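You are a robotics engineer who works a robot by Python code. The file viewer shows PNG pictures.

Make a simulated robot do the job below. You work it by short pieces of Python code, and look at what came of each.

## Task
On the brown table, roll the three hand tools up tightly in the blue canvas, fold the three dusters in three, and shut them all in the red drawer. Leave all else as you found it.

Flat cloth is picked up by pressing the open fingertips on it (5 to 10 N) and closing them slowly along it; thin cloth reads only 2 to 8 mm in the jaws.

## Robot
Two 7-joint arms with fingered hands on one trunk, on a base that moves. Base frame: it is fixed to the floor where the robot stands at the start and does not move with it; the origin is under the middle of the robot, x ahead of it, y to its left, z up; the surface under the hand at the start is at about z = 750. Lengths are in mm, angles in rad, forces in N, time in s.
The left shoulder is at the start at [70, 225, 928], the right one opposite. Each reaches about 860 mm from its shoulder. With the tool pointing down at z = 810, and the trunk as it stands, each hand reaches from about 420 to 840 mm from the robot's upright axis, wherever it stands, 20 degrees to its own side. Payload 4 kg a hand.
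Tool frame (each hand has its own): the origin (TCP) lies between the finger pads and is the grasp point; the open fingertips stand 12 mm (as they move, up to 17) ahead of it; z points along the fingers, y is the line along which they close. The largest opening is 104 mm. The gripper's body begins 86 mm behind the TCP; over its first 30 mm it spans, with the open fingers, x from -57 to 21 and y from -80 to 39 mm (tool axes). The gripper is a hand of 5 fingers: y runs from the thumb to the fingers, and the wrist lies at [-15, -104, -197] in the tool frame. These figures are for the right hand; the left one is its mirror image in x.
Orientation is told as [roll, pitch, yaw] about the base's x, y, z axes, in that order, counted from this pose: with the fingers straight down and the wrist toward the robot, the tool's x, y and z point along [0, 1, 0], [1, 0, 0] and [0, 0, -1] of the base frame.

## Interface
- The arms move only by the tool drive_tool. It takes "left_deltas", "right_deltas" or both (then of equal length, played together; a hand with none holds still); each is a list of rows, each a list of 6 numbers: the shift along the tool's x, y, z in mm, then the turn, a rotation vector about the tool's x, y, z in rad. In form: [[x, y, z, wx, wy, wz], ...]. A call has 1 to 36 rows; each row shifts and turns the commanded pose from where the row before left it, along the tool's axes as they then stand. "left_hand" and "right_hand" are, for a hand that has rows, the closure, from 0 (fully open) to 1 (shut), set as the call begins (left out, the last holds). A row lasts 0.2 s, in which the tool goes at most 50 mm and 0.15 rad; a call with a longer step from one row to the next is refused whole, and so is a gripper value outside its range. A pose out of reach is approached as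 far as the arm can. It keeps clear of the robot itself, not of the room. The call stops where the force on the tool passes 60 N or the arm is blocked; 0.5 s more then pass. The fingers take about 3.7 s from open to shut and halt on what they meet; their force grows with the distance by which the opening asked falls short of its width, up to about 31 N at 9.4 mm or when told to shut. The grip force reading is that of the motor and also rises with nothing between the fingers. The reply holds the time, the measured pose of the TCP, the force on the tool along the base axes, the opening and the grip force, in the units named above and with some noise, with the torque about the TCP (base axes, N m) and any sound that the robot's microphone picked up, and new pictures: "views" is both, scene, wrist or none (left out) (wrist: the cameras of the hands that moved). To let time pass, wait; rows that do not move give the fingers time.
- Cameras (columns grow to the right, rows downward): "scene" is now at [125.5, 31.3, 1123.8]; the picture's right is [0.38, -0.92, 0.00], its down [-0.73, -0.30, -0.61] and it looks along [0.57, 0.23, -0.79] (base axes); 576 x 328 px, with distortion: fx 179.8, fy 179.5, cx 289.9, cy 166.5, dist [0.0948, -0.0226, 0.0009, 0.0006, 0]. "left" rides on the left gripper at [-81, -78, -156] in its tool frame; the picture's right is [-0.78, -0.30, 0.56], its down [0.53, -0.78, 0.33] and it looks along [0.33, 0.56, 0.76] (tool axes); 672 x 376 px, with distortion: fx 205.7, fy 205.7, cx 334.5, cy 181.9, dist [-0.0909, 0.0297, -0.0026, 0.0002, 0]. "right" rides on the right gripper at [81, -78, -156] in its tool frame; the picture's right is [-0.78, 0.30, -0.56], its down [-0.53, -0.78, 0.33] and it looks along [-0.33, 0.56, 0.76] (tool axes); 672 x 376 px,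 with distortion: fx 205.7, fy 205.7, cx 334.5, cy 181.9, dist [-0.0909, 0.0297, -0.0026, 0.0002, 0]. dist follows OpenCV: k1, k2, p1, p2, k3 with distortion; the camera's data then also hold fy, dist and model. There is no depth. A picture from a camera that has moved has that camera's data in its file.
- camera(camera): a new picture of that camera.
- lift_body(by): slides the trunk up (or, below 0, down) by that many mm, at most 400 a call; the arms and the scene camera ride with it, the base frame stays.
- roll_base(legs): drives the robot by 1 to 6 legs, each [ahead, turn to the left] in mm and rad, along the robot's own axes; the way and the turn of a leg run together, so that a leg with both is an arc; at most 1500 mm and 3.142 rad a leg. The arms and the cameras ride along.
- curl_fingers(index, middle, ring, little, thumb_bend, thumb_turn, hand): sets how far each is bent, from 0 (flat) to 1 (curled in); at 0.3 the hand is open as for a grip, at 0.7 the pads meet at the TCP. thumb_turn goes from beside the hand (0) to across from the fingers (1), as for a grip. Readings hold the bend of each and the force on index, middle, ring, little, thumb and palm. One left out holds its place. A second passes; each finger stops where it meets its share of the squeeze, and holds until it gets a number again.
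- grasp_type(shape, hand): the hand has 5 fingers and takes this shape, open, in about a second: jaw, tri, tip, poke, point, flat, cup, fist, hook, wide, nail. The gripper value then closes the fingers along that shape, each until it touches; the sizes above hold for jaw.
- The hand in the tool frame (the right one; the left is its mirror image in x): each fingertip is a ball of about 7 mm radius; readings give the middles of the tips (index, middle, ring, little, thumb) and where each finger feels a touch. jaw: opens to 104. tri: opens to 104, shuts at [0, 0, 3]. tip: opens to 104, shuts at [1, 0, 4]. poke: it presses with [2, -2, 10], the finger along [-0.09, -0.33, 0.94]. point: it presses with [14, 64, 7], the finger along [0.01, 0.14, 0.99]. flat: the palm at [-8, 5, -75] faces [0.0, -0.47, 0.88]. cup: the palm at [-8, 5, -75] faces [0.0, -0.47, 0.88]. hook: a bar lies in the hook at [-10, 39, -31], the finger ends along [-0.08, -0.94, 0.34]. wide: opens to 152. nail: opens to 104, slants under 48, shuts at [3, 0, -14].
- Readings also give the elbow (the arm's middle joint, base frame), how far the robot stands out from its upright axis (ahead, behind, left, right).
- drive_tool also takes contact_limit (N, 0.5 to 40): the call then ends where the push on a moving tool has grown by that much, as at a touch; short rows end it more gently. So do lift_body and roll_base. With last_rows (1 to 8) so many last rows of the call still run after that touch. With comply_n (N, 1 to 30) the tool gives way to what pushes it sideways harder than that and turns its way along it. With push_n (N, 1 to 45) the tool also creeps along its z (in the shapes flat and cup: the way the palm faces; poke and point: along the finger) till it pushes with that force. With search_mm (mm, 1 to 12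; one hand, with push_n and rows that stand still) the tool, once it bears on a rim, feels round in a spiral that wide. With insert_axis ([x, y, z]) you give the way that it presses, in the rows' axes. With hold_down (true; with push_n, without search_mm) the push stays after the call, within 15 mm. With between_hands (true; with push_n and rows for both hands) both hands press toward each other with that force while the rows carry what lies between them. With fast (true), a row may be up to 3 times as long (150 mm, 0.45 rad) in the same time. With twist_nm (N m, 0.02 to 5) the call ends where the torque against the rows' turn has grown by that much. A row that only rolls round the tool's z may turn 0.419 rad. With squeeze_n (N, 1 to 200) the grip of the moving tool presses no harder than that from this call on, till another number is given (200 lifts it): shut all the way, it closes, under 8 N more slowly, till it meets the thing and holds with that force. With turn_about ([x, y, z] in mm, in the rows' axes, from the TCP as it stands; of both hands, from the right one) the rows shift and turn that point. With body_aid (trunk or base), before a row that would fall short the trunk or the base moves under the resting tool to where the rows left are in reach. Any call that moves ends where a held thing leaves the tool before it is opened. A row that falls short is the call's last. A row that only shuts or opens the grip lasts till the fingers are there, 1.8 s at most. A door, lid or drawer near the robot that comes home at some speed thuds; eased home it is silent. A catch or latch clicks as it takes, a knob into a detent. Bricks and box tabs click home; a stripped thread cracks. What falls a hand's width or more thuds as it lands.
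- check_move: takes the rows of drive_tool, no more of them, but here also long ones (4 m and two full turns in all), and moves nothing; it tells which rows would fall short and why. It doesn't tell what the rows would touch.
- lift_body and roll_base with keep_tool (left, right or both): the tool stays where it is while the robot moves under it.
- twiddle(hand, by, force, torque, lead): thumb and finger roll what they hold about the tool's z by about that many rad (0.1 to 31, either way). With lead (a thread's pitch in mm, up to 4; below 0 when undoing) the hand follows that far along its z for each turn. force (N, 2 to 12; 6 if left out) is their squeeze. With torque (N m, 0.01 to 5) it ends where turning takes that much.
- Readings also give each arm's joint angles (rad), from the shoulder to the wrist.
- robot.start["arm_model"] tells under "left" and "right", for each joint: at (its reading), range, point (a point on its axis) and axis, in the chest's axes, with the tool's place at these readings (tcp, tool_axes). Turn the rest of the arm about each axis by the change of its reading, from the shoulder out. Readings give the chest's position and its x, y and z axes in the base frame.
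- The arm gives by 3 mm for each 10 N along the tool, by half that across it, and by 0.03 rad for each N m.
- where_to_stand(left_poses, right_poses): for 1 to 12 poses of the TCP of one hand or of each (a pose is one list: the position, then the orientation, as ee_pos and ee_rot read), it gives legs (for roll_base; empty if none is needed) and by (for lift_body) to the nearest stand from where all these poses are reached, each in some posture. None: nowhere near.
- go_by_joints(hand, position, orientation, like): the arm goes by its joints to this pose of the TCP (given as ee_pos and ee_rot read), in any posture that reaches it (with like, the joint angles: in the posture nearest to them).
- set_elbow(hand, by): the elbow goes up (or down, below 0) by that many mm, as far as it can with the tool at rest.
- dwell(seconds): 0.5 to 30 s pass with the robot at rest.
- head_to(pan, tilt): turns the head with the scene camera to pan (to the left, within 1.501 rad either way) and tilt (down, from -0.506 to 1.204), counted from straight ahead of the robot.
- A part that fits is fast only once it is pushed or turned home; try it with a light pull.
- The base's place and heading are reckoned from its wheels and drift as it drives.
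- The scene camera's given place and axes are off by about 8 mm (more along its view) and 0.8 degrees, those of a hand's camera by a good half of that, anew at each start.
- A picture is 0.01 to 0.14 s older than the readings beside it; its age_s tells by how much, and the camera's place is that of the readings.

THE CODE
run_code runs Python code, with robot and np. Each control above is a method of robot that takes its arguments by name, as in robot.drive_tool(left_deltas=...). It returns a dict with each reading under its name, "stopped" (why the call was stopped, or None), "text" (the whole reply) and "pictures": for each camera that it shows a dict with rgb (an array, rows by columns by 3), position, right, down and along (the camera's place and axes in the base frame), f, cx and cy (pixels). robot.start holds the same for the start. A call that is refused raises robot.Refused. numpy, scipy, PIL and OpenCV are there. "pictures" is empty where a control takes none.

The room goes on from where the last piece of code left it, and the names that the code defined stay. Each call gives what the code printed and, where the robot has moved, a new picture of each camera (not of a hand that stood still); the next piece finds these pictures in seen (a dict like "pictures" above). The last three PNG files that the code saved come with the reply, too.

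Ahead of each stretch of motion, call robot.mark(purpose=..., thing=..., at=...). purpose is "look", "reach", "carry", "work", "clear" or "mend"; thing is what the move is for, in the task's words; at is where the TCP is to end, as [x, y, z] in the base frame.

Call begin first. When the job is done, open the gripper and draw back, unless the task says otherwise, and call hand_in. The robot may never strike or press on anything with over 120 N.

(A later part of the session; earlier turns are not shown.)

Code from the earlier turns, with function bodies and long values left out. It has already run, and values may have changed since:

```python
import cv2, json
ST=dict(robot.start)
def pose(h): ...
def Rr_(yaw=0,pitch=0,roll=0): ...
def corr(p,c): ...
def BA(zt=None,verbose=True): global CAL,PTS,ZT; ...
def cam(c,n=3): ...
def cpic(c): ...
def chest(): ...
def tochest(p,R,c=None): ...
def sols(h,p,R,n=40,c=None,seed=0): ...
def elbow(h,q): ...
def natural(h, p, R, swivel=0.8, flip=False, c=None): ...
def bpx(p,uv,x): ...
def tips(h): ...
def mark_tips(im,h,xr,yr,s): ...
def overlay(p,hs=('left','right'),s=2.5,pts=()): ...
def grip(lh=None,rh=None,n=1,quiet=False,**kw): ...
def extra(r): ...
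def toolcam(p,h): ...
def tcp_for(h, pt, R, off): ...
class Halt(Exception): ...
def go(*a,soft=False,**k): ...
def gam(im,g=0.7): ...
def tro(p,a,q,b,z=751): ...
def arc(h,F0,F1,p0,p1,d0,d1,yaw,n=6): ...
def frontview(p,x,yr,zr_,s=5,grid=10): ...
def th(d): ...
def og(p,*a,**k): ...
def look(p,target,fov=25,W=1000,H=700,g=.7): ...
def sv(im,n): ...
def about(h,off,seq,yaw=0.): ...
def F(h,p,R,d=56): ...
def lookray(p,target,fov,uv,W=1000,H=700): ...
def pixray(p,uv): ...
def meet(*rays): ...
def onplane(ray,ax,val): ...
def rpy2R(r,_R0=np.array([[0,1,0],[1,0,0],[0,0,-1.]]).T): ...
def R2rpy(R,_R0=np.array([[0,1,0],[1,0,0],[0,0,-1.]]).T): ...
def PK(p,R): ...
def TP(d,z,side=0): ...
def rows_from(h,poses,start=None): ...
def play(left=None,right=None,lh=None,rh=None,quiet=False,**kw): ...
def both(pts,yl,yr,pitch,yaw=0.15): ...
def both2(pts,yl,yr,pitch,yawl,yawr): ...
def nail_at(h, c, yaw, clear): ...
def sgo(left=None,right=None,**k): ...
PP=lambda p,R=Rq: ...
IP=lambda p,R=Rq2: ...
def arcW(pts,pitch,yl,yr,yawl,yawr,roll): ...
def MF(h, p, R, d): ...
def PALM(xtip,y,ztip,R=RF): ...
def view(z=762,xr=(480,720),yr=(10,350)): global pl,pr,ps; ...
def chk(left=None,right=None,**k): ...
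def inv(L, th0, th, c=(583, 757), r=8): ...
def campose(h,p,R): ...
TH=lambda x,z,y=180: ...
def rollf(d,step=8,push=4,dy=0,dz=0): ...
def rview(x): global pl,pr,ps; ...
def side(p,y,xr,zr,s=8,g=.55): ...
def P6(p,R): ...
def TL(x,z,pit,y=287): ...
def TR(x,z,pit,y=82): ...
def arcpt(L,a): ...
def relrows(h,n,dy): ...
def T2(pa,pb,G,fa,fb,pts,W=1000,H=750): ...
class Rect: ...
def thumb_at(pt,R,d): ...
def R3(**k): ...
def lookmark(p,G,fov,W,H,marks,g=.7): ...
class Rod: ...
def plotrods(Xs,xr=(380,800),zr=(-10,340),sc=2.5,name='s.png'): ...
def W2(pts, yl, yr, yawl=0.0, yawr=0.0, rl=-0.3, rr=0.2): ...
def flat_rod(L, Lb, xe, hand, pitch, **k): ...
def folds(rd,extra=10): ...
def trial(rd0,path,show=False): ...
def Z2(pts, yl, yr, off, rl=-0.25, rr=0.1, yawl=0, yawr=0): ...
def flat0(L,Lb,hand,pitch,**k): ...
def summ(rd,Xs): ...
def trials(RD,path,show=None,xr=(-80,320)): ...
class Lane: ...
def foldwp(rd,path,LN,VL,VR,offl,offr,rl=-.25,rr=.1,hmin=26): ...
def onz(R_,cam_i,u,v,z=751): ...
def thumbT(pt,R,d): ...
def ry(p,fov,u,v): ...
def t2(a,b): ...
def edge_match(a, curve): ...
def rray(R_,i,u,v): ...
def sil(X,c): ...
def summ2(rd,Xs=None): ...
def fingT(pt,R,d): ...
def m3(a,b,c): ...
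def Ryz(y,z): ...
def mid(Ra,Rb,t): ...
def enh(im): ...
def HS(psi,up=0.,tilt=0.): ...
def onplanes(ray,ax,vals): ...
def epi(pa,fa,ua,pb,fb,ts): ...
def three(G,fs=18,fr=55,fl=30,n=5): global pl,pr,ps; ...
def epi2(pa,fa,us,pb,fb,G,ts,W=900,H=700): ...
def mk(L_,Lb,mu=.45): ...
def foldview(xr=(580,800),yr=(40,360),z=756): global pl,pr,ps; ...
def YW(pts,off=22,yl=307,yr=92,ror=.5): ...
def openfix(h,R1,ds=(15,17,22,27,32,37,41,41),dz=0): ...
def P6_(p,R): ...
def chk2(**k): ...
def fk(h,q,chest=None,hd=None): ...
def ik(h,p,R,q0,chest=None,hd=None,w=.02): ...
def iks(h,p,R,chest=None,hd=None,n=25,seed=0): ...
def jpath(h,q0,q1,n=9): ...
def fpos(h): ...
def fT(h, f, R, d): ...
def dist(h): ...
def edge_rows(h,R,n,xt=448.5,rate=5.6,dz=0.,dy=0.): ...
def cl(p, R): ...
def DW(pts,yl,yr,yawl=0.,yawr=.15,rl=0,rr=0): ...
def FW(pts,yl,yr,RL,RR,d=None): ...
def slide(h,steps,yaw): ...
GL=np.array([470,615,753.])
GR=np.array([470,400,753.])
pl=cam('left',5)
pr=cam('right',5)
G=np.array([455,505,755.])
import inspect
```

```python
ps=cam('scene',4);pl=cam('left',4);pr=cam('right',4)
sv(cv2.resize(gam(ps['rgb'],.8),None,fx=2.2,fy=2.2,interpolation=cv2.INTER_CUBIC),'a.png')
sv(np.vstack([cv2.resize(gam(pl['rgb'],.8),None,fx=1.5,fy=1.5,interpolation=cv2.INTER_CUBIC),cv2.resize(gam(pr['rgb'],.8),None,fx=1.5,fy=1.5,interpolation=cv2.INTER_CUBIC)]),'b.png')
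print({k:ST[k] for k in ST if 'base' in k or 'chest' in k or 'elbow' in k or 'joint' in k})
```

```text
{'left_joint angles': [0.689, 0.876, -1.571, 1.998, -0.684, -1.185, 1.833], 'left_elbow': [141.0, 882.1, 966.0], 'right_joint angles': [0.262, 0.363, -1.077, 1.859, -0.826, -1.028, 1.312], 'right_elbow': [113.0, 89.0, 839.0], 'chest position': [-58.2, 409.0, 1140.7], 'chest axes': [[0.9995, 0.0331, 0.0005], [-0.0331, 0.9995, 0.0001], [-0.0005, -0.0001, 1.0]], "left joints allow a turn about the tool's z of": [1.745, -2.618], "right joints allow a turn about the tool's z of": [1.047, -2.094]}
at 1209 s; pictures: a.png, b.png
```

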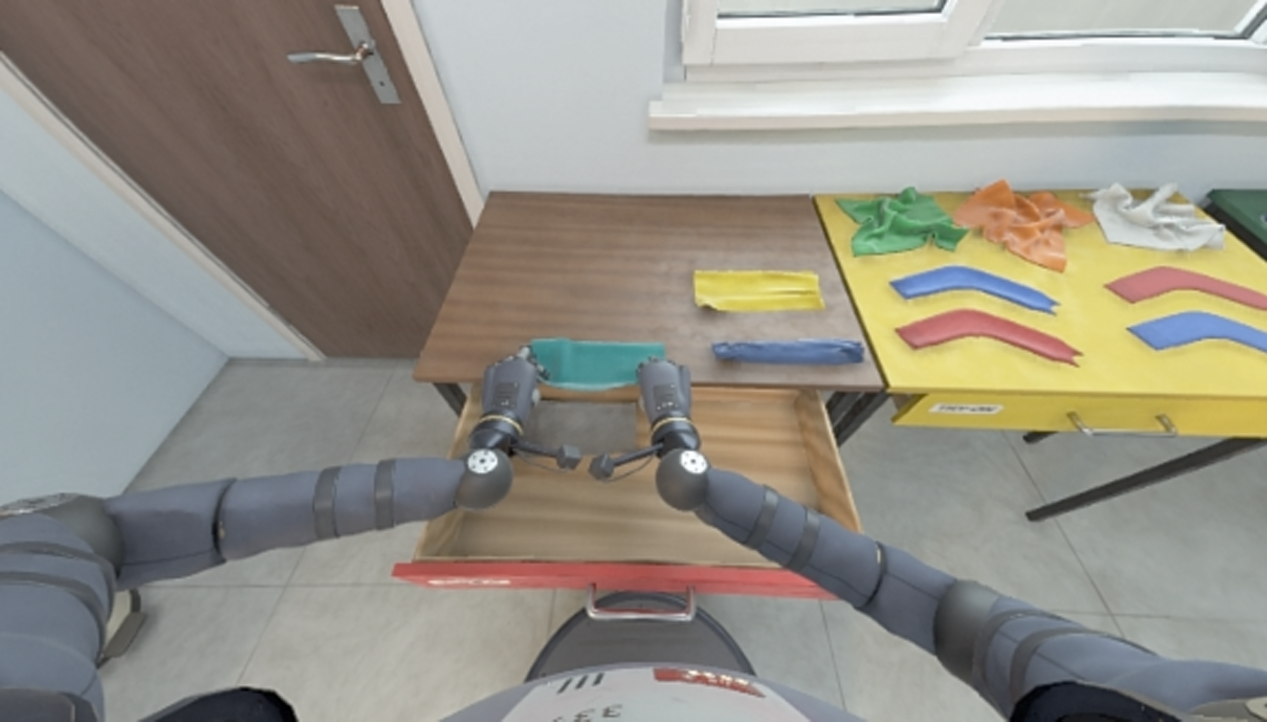

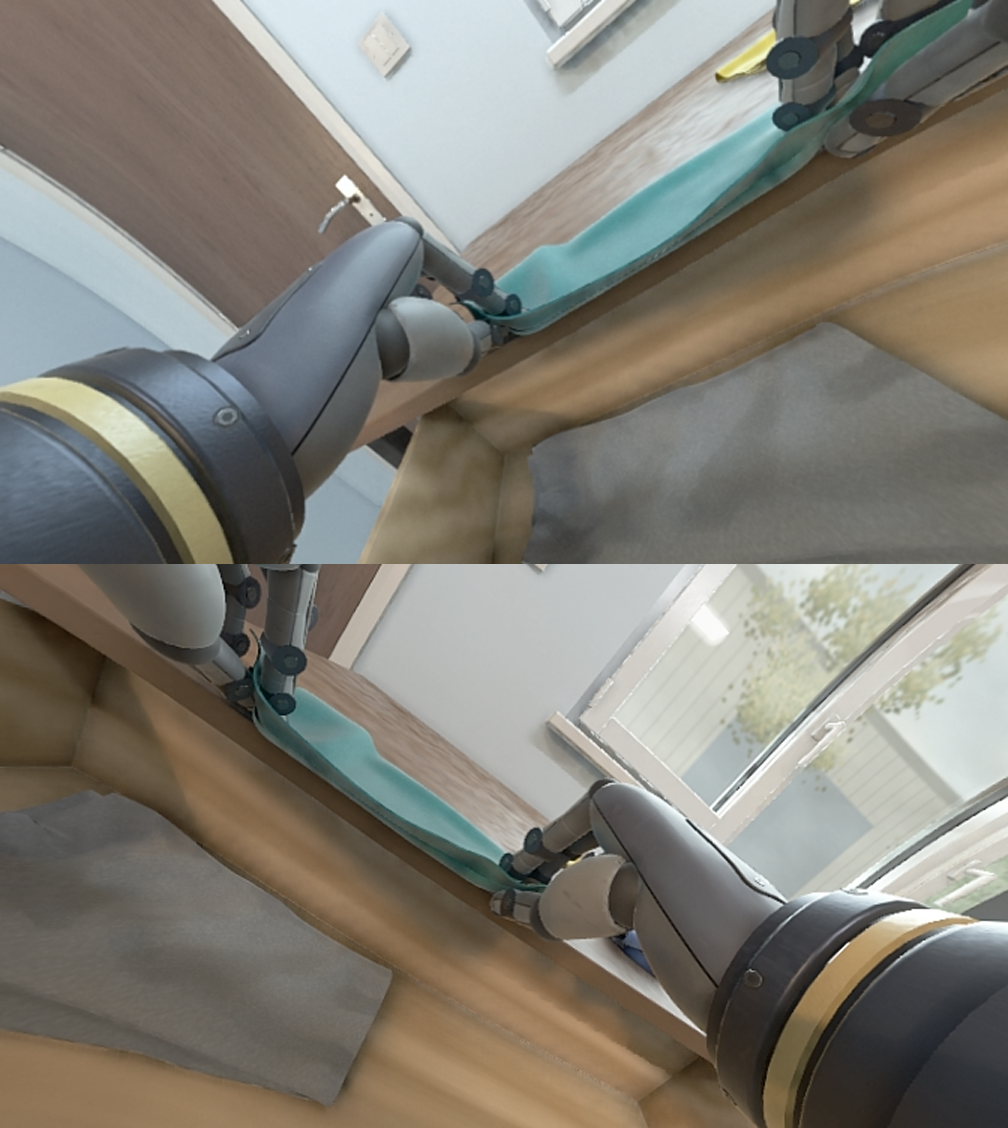

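```python
def DW2(pts,yawl=0.,yawr=.15): return dict(left=[((x,yl,z),Rr_(yawl,p,0)) for x,z,p,yl,yr in pts],right=[((x,yr,z),Rr_(yawr,p,0)) for x,z,p,yl,yr in pts])
pts=[(449,776,-.65,598.5,415.5),(436,815,-.55,598,416),(415,842,-.55,560,378),(405,830,-.55,420,238),(412,765,-.55,376,194),(423,735,-.55,376,194),(423,703,-.55,376,194),(408,685,-.5,376,194),(386,662,-.42,376,194),(374,650,-.38,376,194),(365,639,-.33,376,194)]
print(chk2(**DW2(pts)))
robot.mark(purpose='carry',thing='teal duster',at=[449,598,776])
r=sgo(**DW2(pts[:1]),v=5,lh=1,rh=1,hold=3,soft=True,squeeze_n=20)
print(tips('left'));print(tips('right'))
three((470,505,760),fs=30,fr=70,fl=70)
```

```text
15 every row is in reach
t=1211.0 stop=None
  left p=[449.9, 599.0, 775.3] rot=[-0.005, -0.653, 0.005] F=[1.9, -1.1, -0.2] w=1.2 g=19.8 ff=[0.1, 0.0, 0.0, 0.1, 0.0, 0.0]
  right p=[448.9, 416.0, 773.2] rot=[0.002, -0.649, 0.148] F=[-2.9, -0.5, -0.4] w=0.0 g=19.9 ff=[0.1, 0.0, 0.0, 0.1, 0.1, 0.1]
   >> left_mean force: [1.82, -1.11, -0.24]
   >> right_mean force: [-2.92, -0.51, -0.42]
   >> stops so far: 1
[[455.30598437 589.70752998 774.54811304]
 [469.17515855 609.88137647 786.24092816]
 [455.79914269 626.22299591 778.10866685]
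 [449.69514016 640.2594762  790.27576898]
 [454.53805856 606.72869053 780.21383307]]
[[453.74820242 426.4384111  772.13018363]
 [456.07114937 407.06783292 772.53591568]
 [452.93737841 388.49573129 772.45516564]
 [450.37199085 372.72122159 783.6642526 ]
 [445.93226133 416.3748729  765.7453372 ]]
at 1211 s; pictures: scene, right, left, a.png
```

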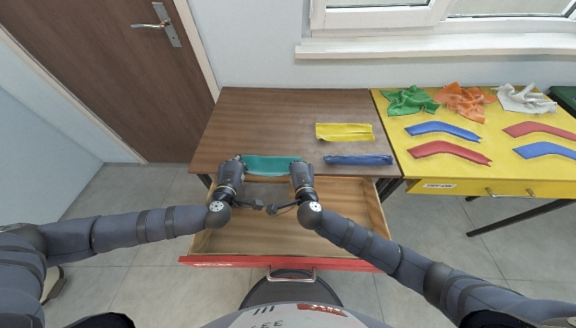

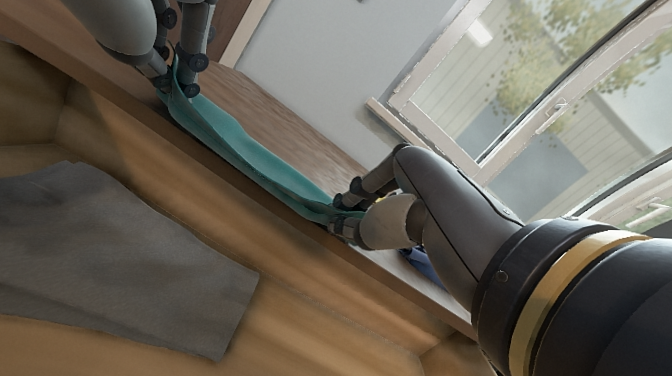

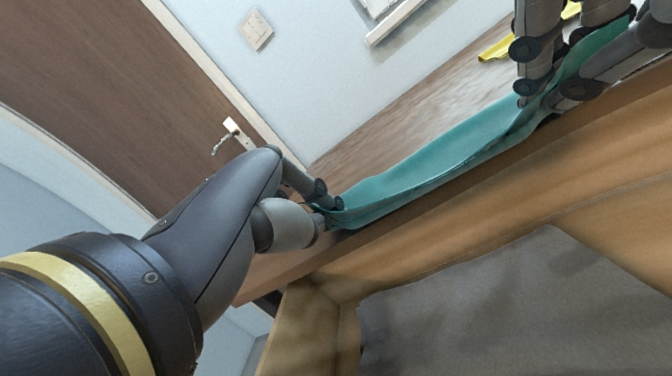

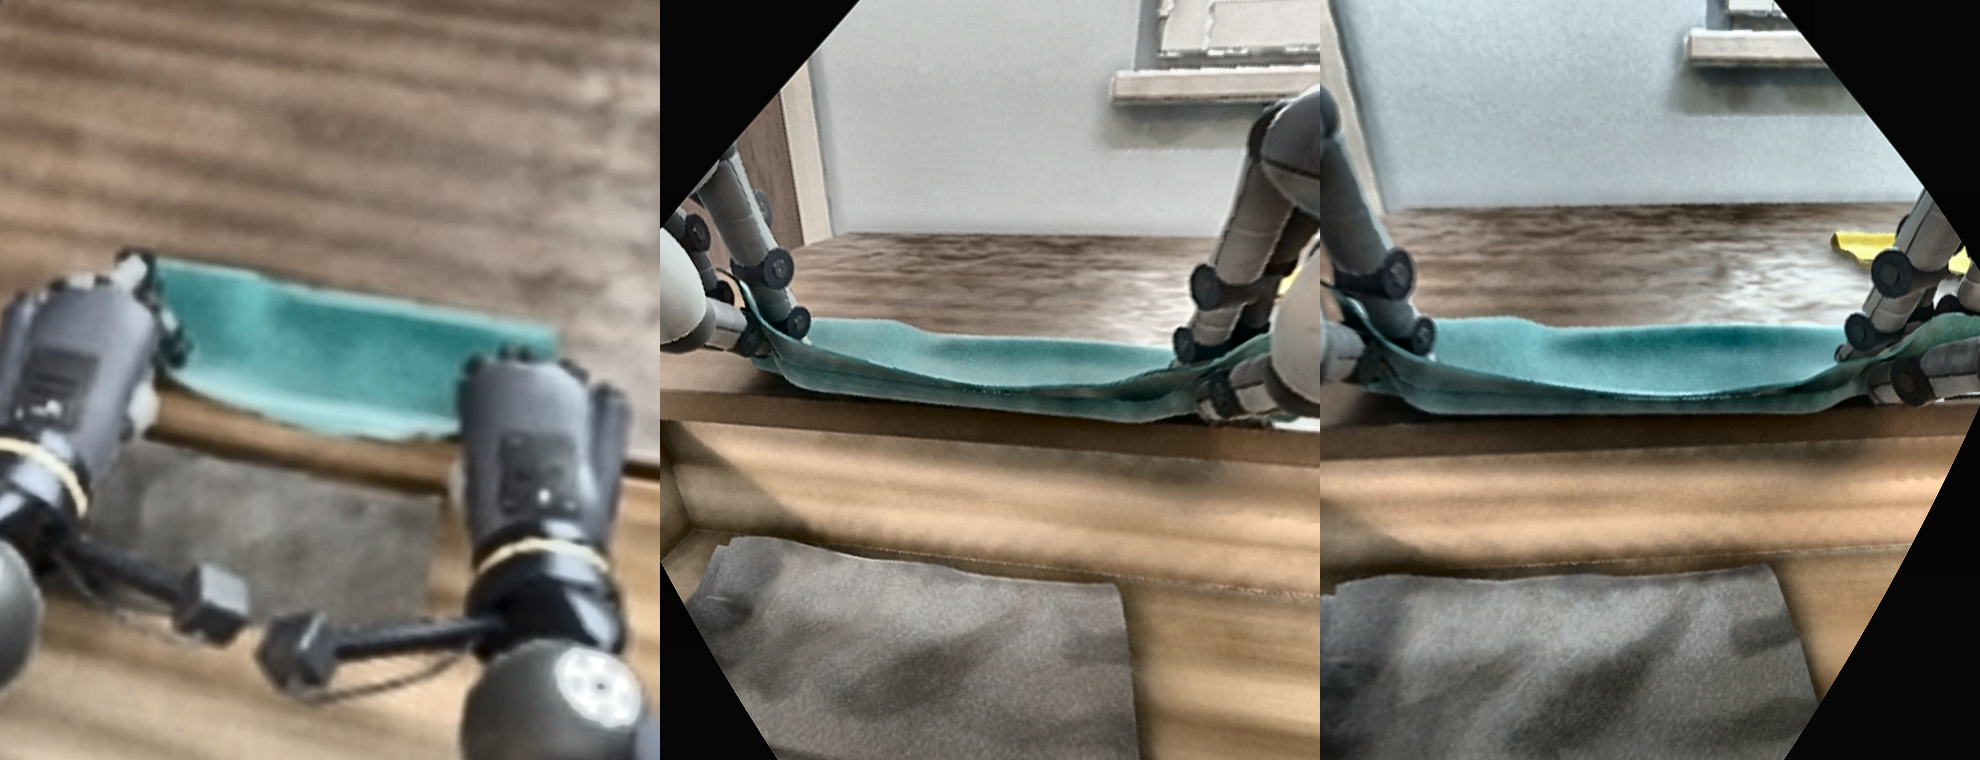

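```python
pl=cam('left',8);pr=cam('right',8)
L=pose('left')[0];Rr=pose('right')[0]
sv(np.vstack([np.hstack([enh(look(pr,L+[0,-10,-5],22,900,600,.7)),enh(look(pl,Rr+[0,10,-5],22,900,600,.7))]),np.hstack([enh(look(pl,L+[0,-10,-5],30,900,600,.8)),enh(look(pr,Rr+[0,10,-5],30,900,600,.7))])]),'a.png')
```

```text
at 1211 s; pictures: a.png
```

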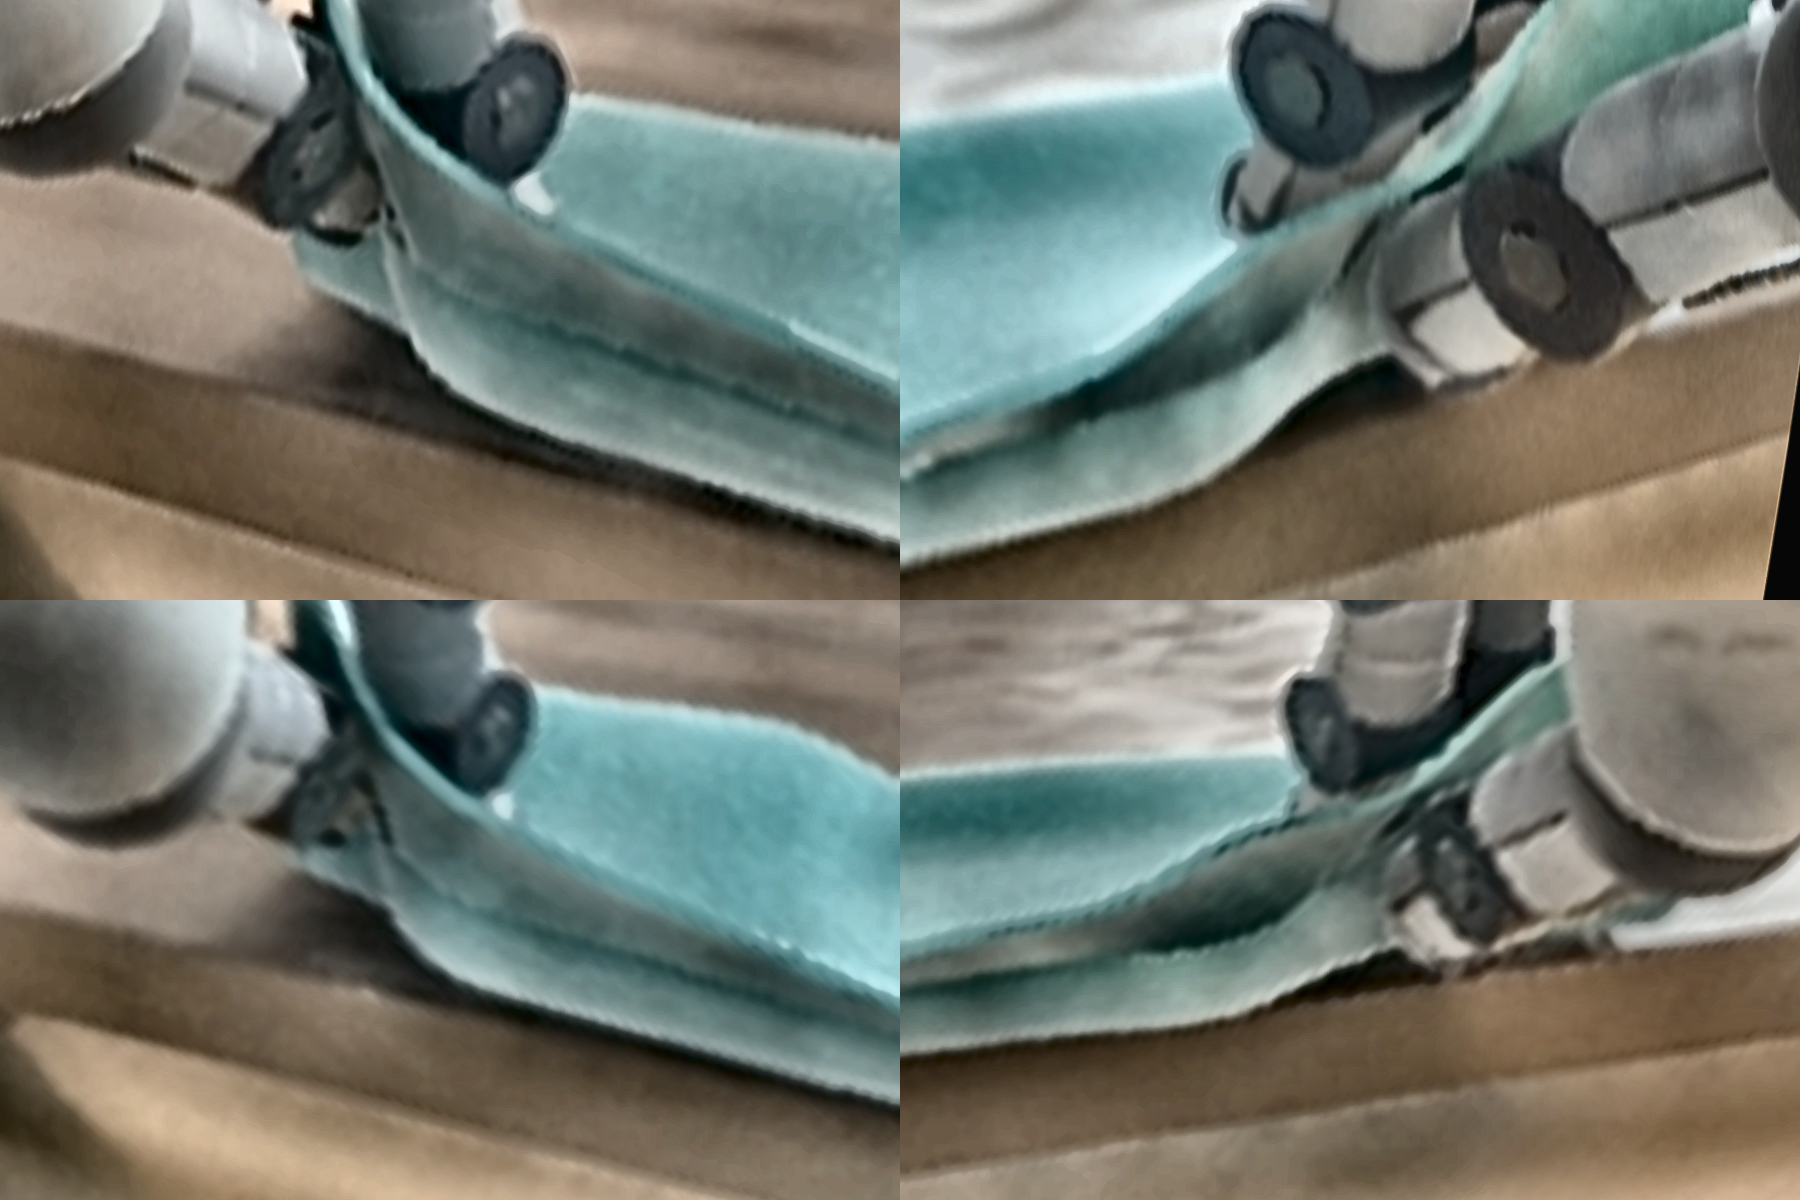

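```python
robot.mark(purpose='carry',thing='teal duster',at=[365,285,639])
r=sgo(**DW2([(436,815,-.55,598,416),(415,842,-.55,590,408)]),v=12,soft=True)
three((430,500,800),fs=35,fr=80,fl=80)
```

```text
t=1213.2 stop=None
  left p=[414.3, 589.7, 842.4] rot=[0.0, -0.552, 0.0] F=[0.7, -0.3, 0.2] w=1.2 g=19.5 ff=[0.0, 0.0, 0.0, 0.1, 0.1, 0.0]
  right p=[414.7, 407.8, 842.0] rot=[0.003, -0.545, 0.148] F=[-2.1, -1.2, -1.5] w=0.0 g=19.9 ff=[0.0, 0.0, 0.0, 0.1, 0.0, 0.1]
   >> stops so far: 1
at 1214 s; pictures: scene, right, left, a.png
```

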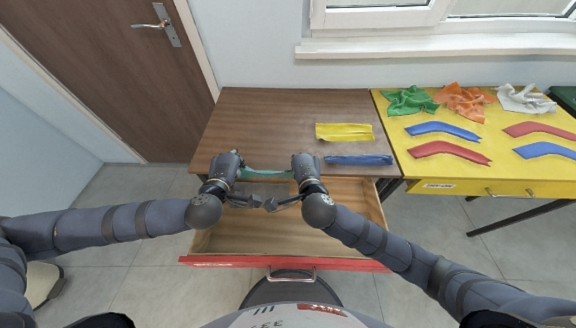

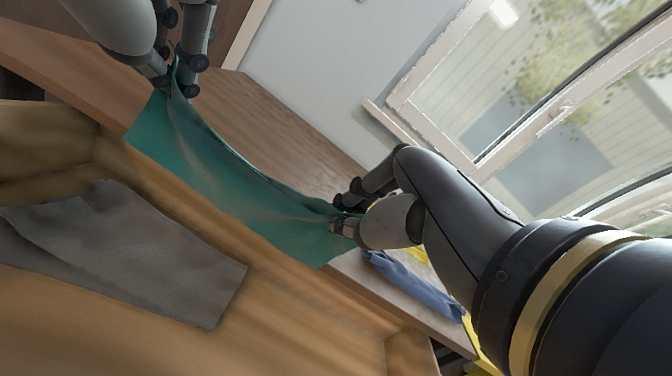

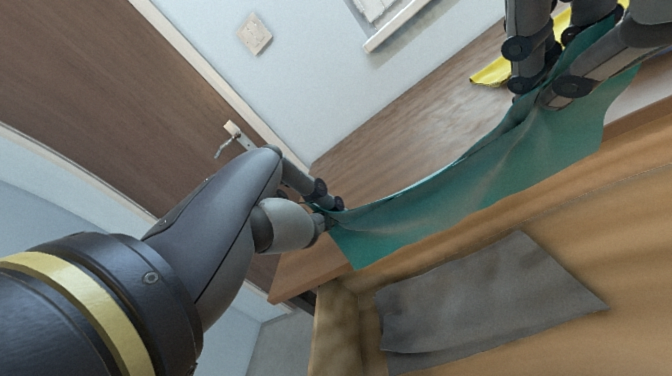

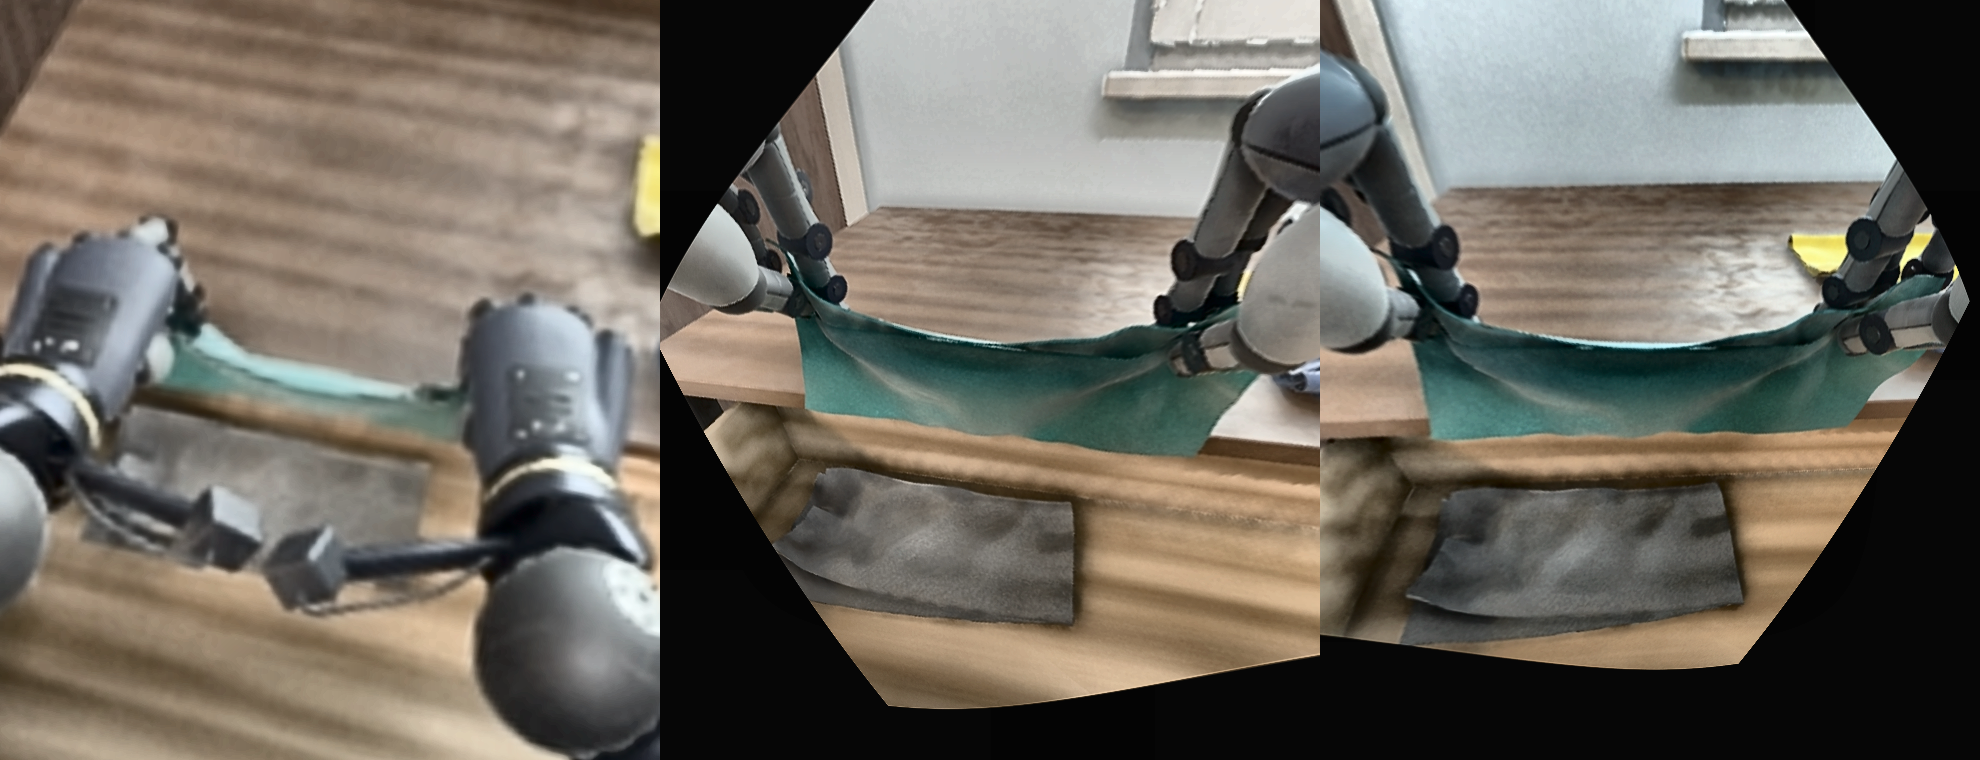

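```python
W=DW2([(408,832,-.55,440,258),(410,800,-.55,385,203),(414,762,-.55,378,196),(423,735,-.55,378,196),(424,708,-.55,378,196)])
print(chk2(v=22,**W))
r=sgo(**W,v=22,soft=True)
print(ST['left_elbow'],ST['right_elbow'])
three((430,287,680),fs=35,fr=80,fl=80)
```

```text
18 every row is in reach
t=1218.2 stop=None
  left p=[422.7, 377.9, 707.3] rot=[0.0, -0.555, 0.002] F=[-3.7, 0.8, 1.7] w=0.9 g=19.6 ff=[0.0, 3.7, 0.1, 0.0, 0.0, 0.0]
  right p=[423.5, 196.1, 707.7] rot=[0.003, -0.553, 0.148] F=[-1.8, -1.1, 0.2] w=0.0 g=20.2 ff=[0.1, 0.0, 0.0, 0.0, 0.0, 0.0]
   >> left_touch: [-, [11.0, 42.5, -2.9], -, -, -]
   >> stops so far: 1
[205.0, 696.0, 884.0] [33.0, -60.0, 921.0]
at 1218 s; pictures: scene, right, left, a.png
```

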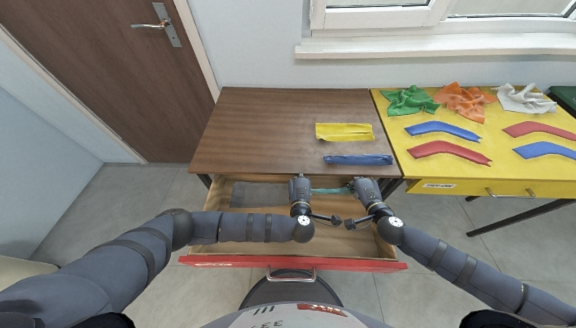

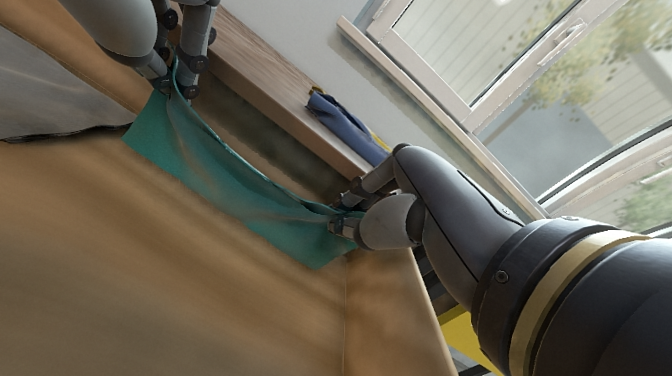

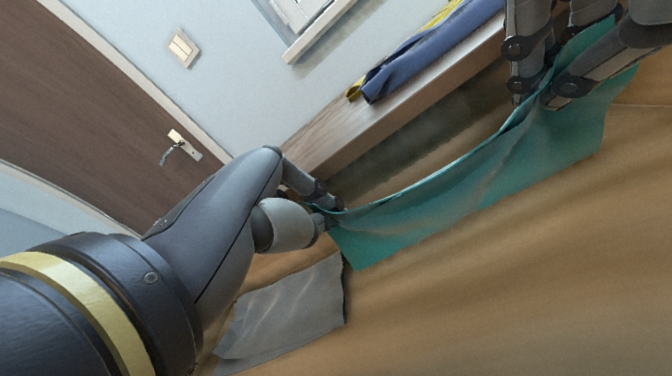

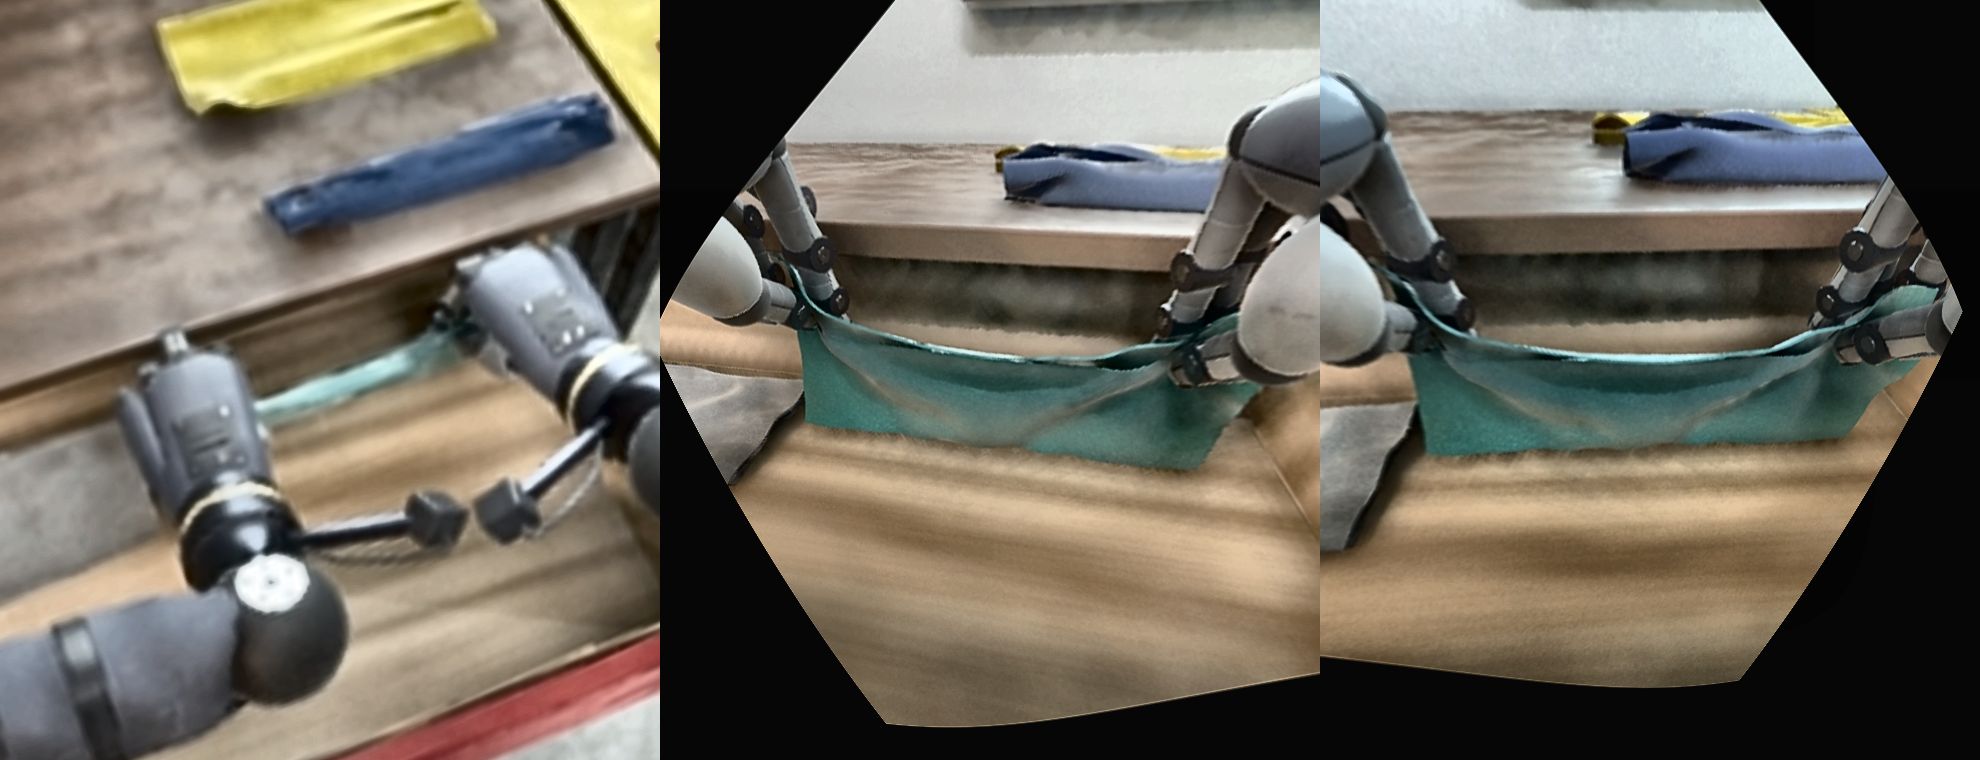

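```python
W=DW2([(418,700,-.55,378,196),(407,685,-.5,378,196),(386,662,-.42,378,196),(373,650,-.38,378,196),(363,640,-.33,378,196)])
print(chk2(v=9,**W))
r=sgo(**W,v=9,soft=True)
print(ST['left_elbow'],ST['right_elbow']);print(tips('left'),tips('right'))
three((400,287,625),fs=35,fr=80,fl=80)
```

```text
12 every row is in reach
t=1221.3 stop=None
  left p=[364.2, 378.9, 640.5] rot=[-0.002, -0.326, -0.004] F=[1.2, -1.1, 0.7] w=1.2 g=19.8 ff=[0.0, 0.0, 0.0, 0.1, 0.1, 0.0]
  right p=[363.6, 195.5, 640.3] rot=[-0.005, -0.328, 0.152] F=[-1.4, 1.0, -1.7] w=0.0 g=20.2 ff=[0.1, 0.0, 0.0, 0.1, 0.1, 0.0]
   >> stops so far: 1
[182.0, 696.0, 868.0] [27.0, -62.0, 923.0]
[[368.41304738 370.97490026 637.62371318]
 [385.54906463 390.20887164 644.61665658]
 [370.90014175 406.07076247 641.29860327]
 [369.13686534 420.10469981 654.7989536 ]
 [370.23052873 386.57812397 643.67319012]] [[367.77930716 205.82827414 637.22263994]
 [370.29023564 186.48923628 637.91318532]
 [367.4567402  167.96433726 639.79717566]
 [368.64941711 152.83012253 652.06881232]
 [359.13141054 195.90605492 634.16429893]]
at 1221 s; pictures: scene, right, left, a.png
```

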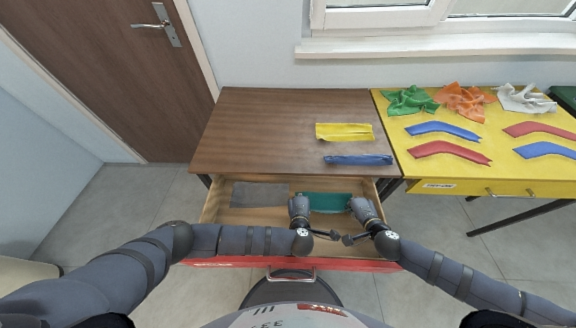

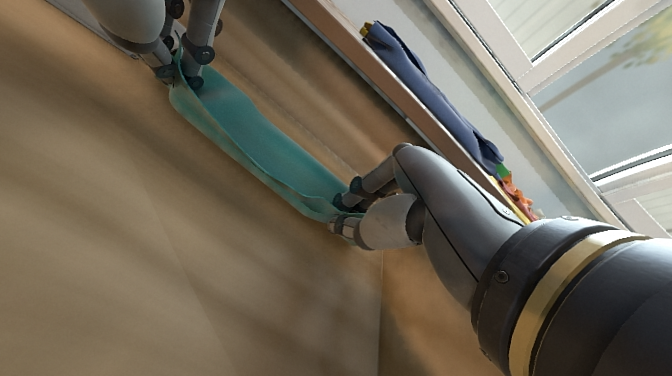

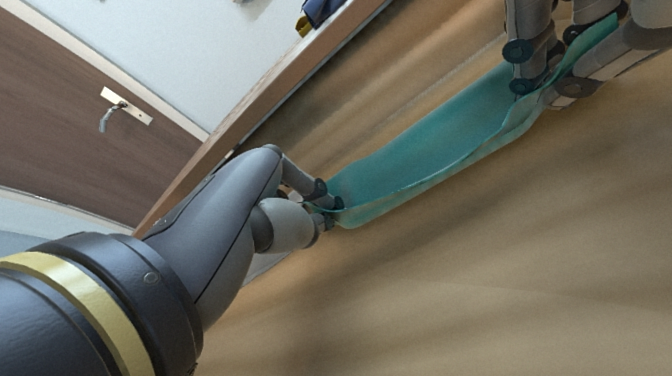

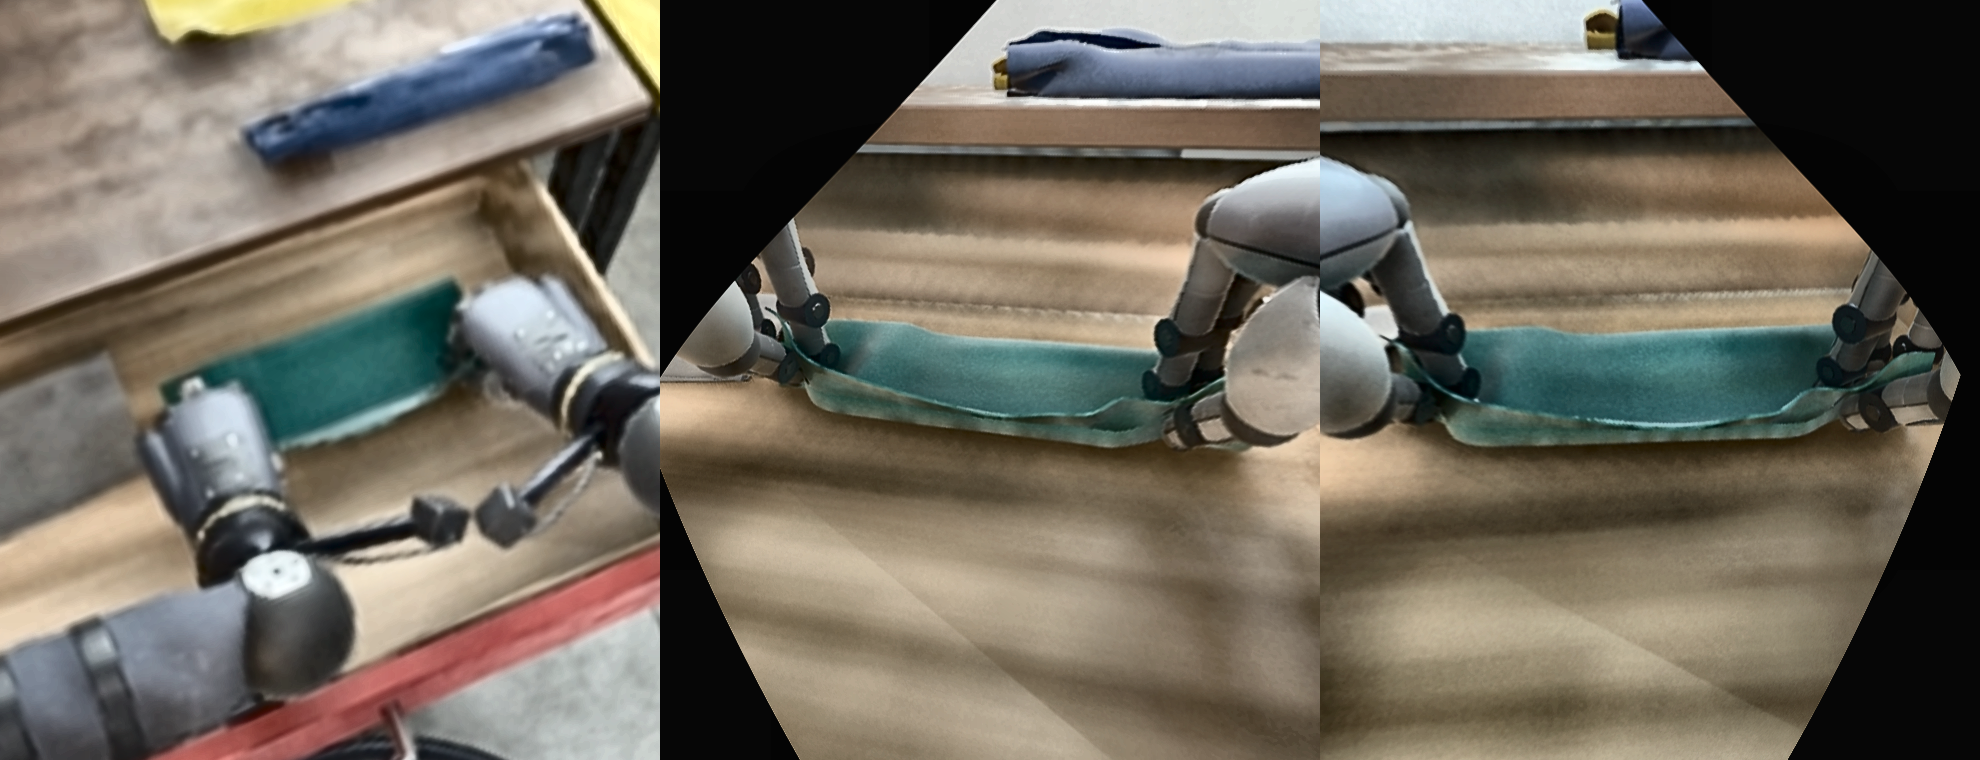

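```python
robot.mark(purpose='clear',thing='teal duster',at=[340,285,640])
ds=(17,22,27,33,38,44,49,55,60,62,62)
r=play(left=openfix('left',Rr_(0,-.08,0),ds),right=openfix('right',Rr_(.15,-.08,0),ds),lh=.55,rh=.55)
print(tips('left'),tips('right'))
three((380,287,625),fs=35,fr=80,fl=80)
```

```text
t=1223.8 stop=None
  left p=[341.0, 378.4, 640.5] rot=[0.007, -0.082, 0.002] F=[1.0, 1.7, -0.1] w=46.8 g=0.0 ff=[0.0, 0.1, 0.0, 0.1, 0.0, 0.0]
  right p=[341.0, 192.0, 640.6] rot=[0.003, -0.079, 0.147] F=[-1.1, -0.6, -1.4] w=46.8 g=0.1 ff=[0.1, 0.0, 0.1, 0.0, 0.0, 0.1]
   >> stops so far: 1
[[371.00341479 371.88465526 639.40666394]
 [371.61343181 389.49037926 638.88096303]
 [371.7990478  405.96727939 642.3258591 ]
 [372.87898025 421.37739107 655.66985415]
 [309.91823203 378.45603402 635.33758195]] [[370.12403448 201.88198386 639.80187064]
 [373.44941386 185.89854707 639.22602331]
 [375.83011175 169.053654   643.17847256]
 [378.62433717 154.46879553 655.5220623 ]
 [309.40615211 187.83650695 635.06971056]]
at 1224 s; pictures: scene, right, left, a.png
```

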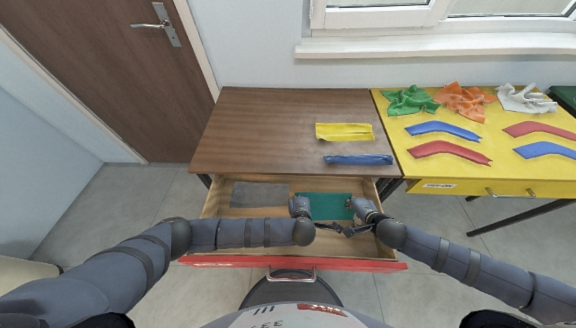

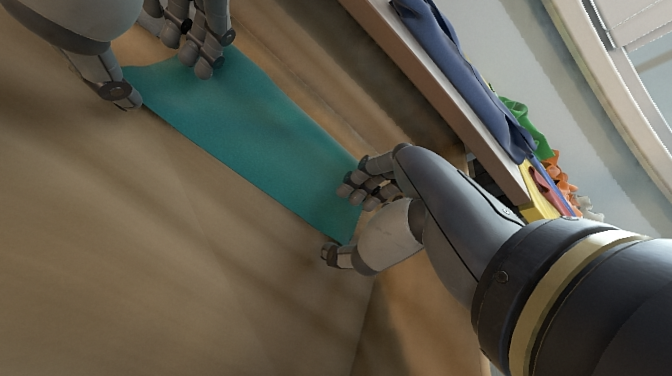

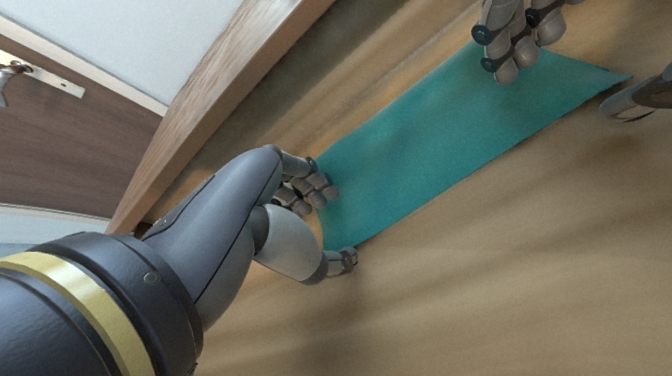

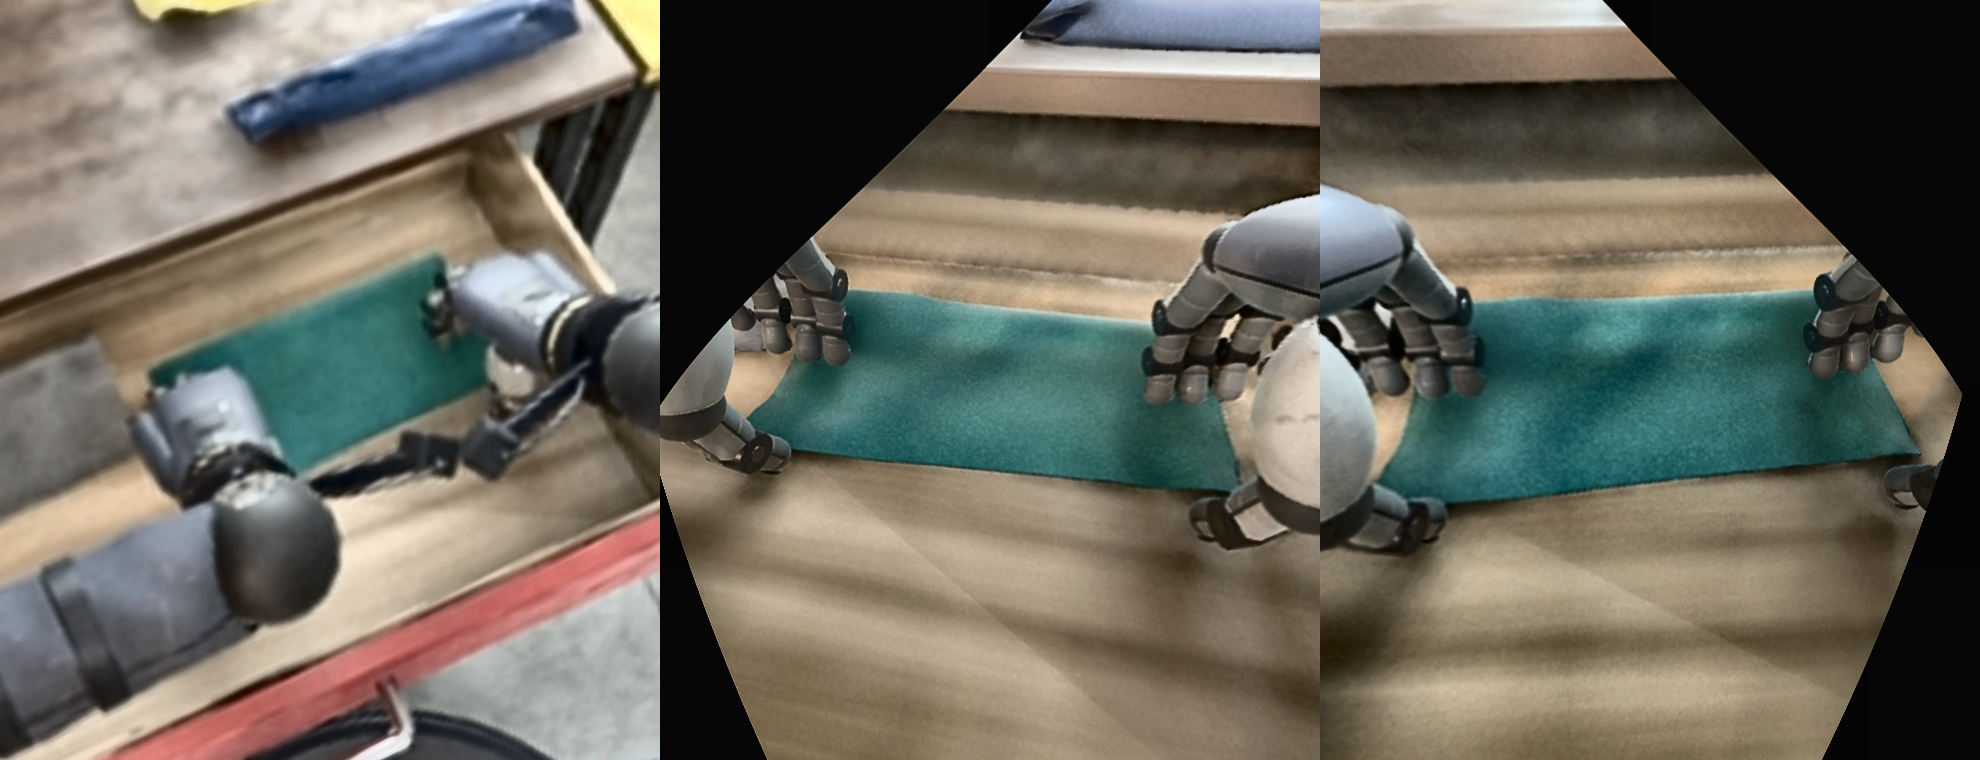

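```python
a=og(ps,(170,520),(90,740),623,2.2,50)
b=og(pl,(250,520),(110,460),623,2.6,50);c=og(pr,(250,520),(110,460),623,2.6,50)
sv(a,'a.png');sv(np.hstack([b,c]),'b.png')
```

```text
at 1224 s; pictures: a.png, b.png
```

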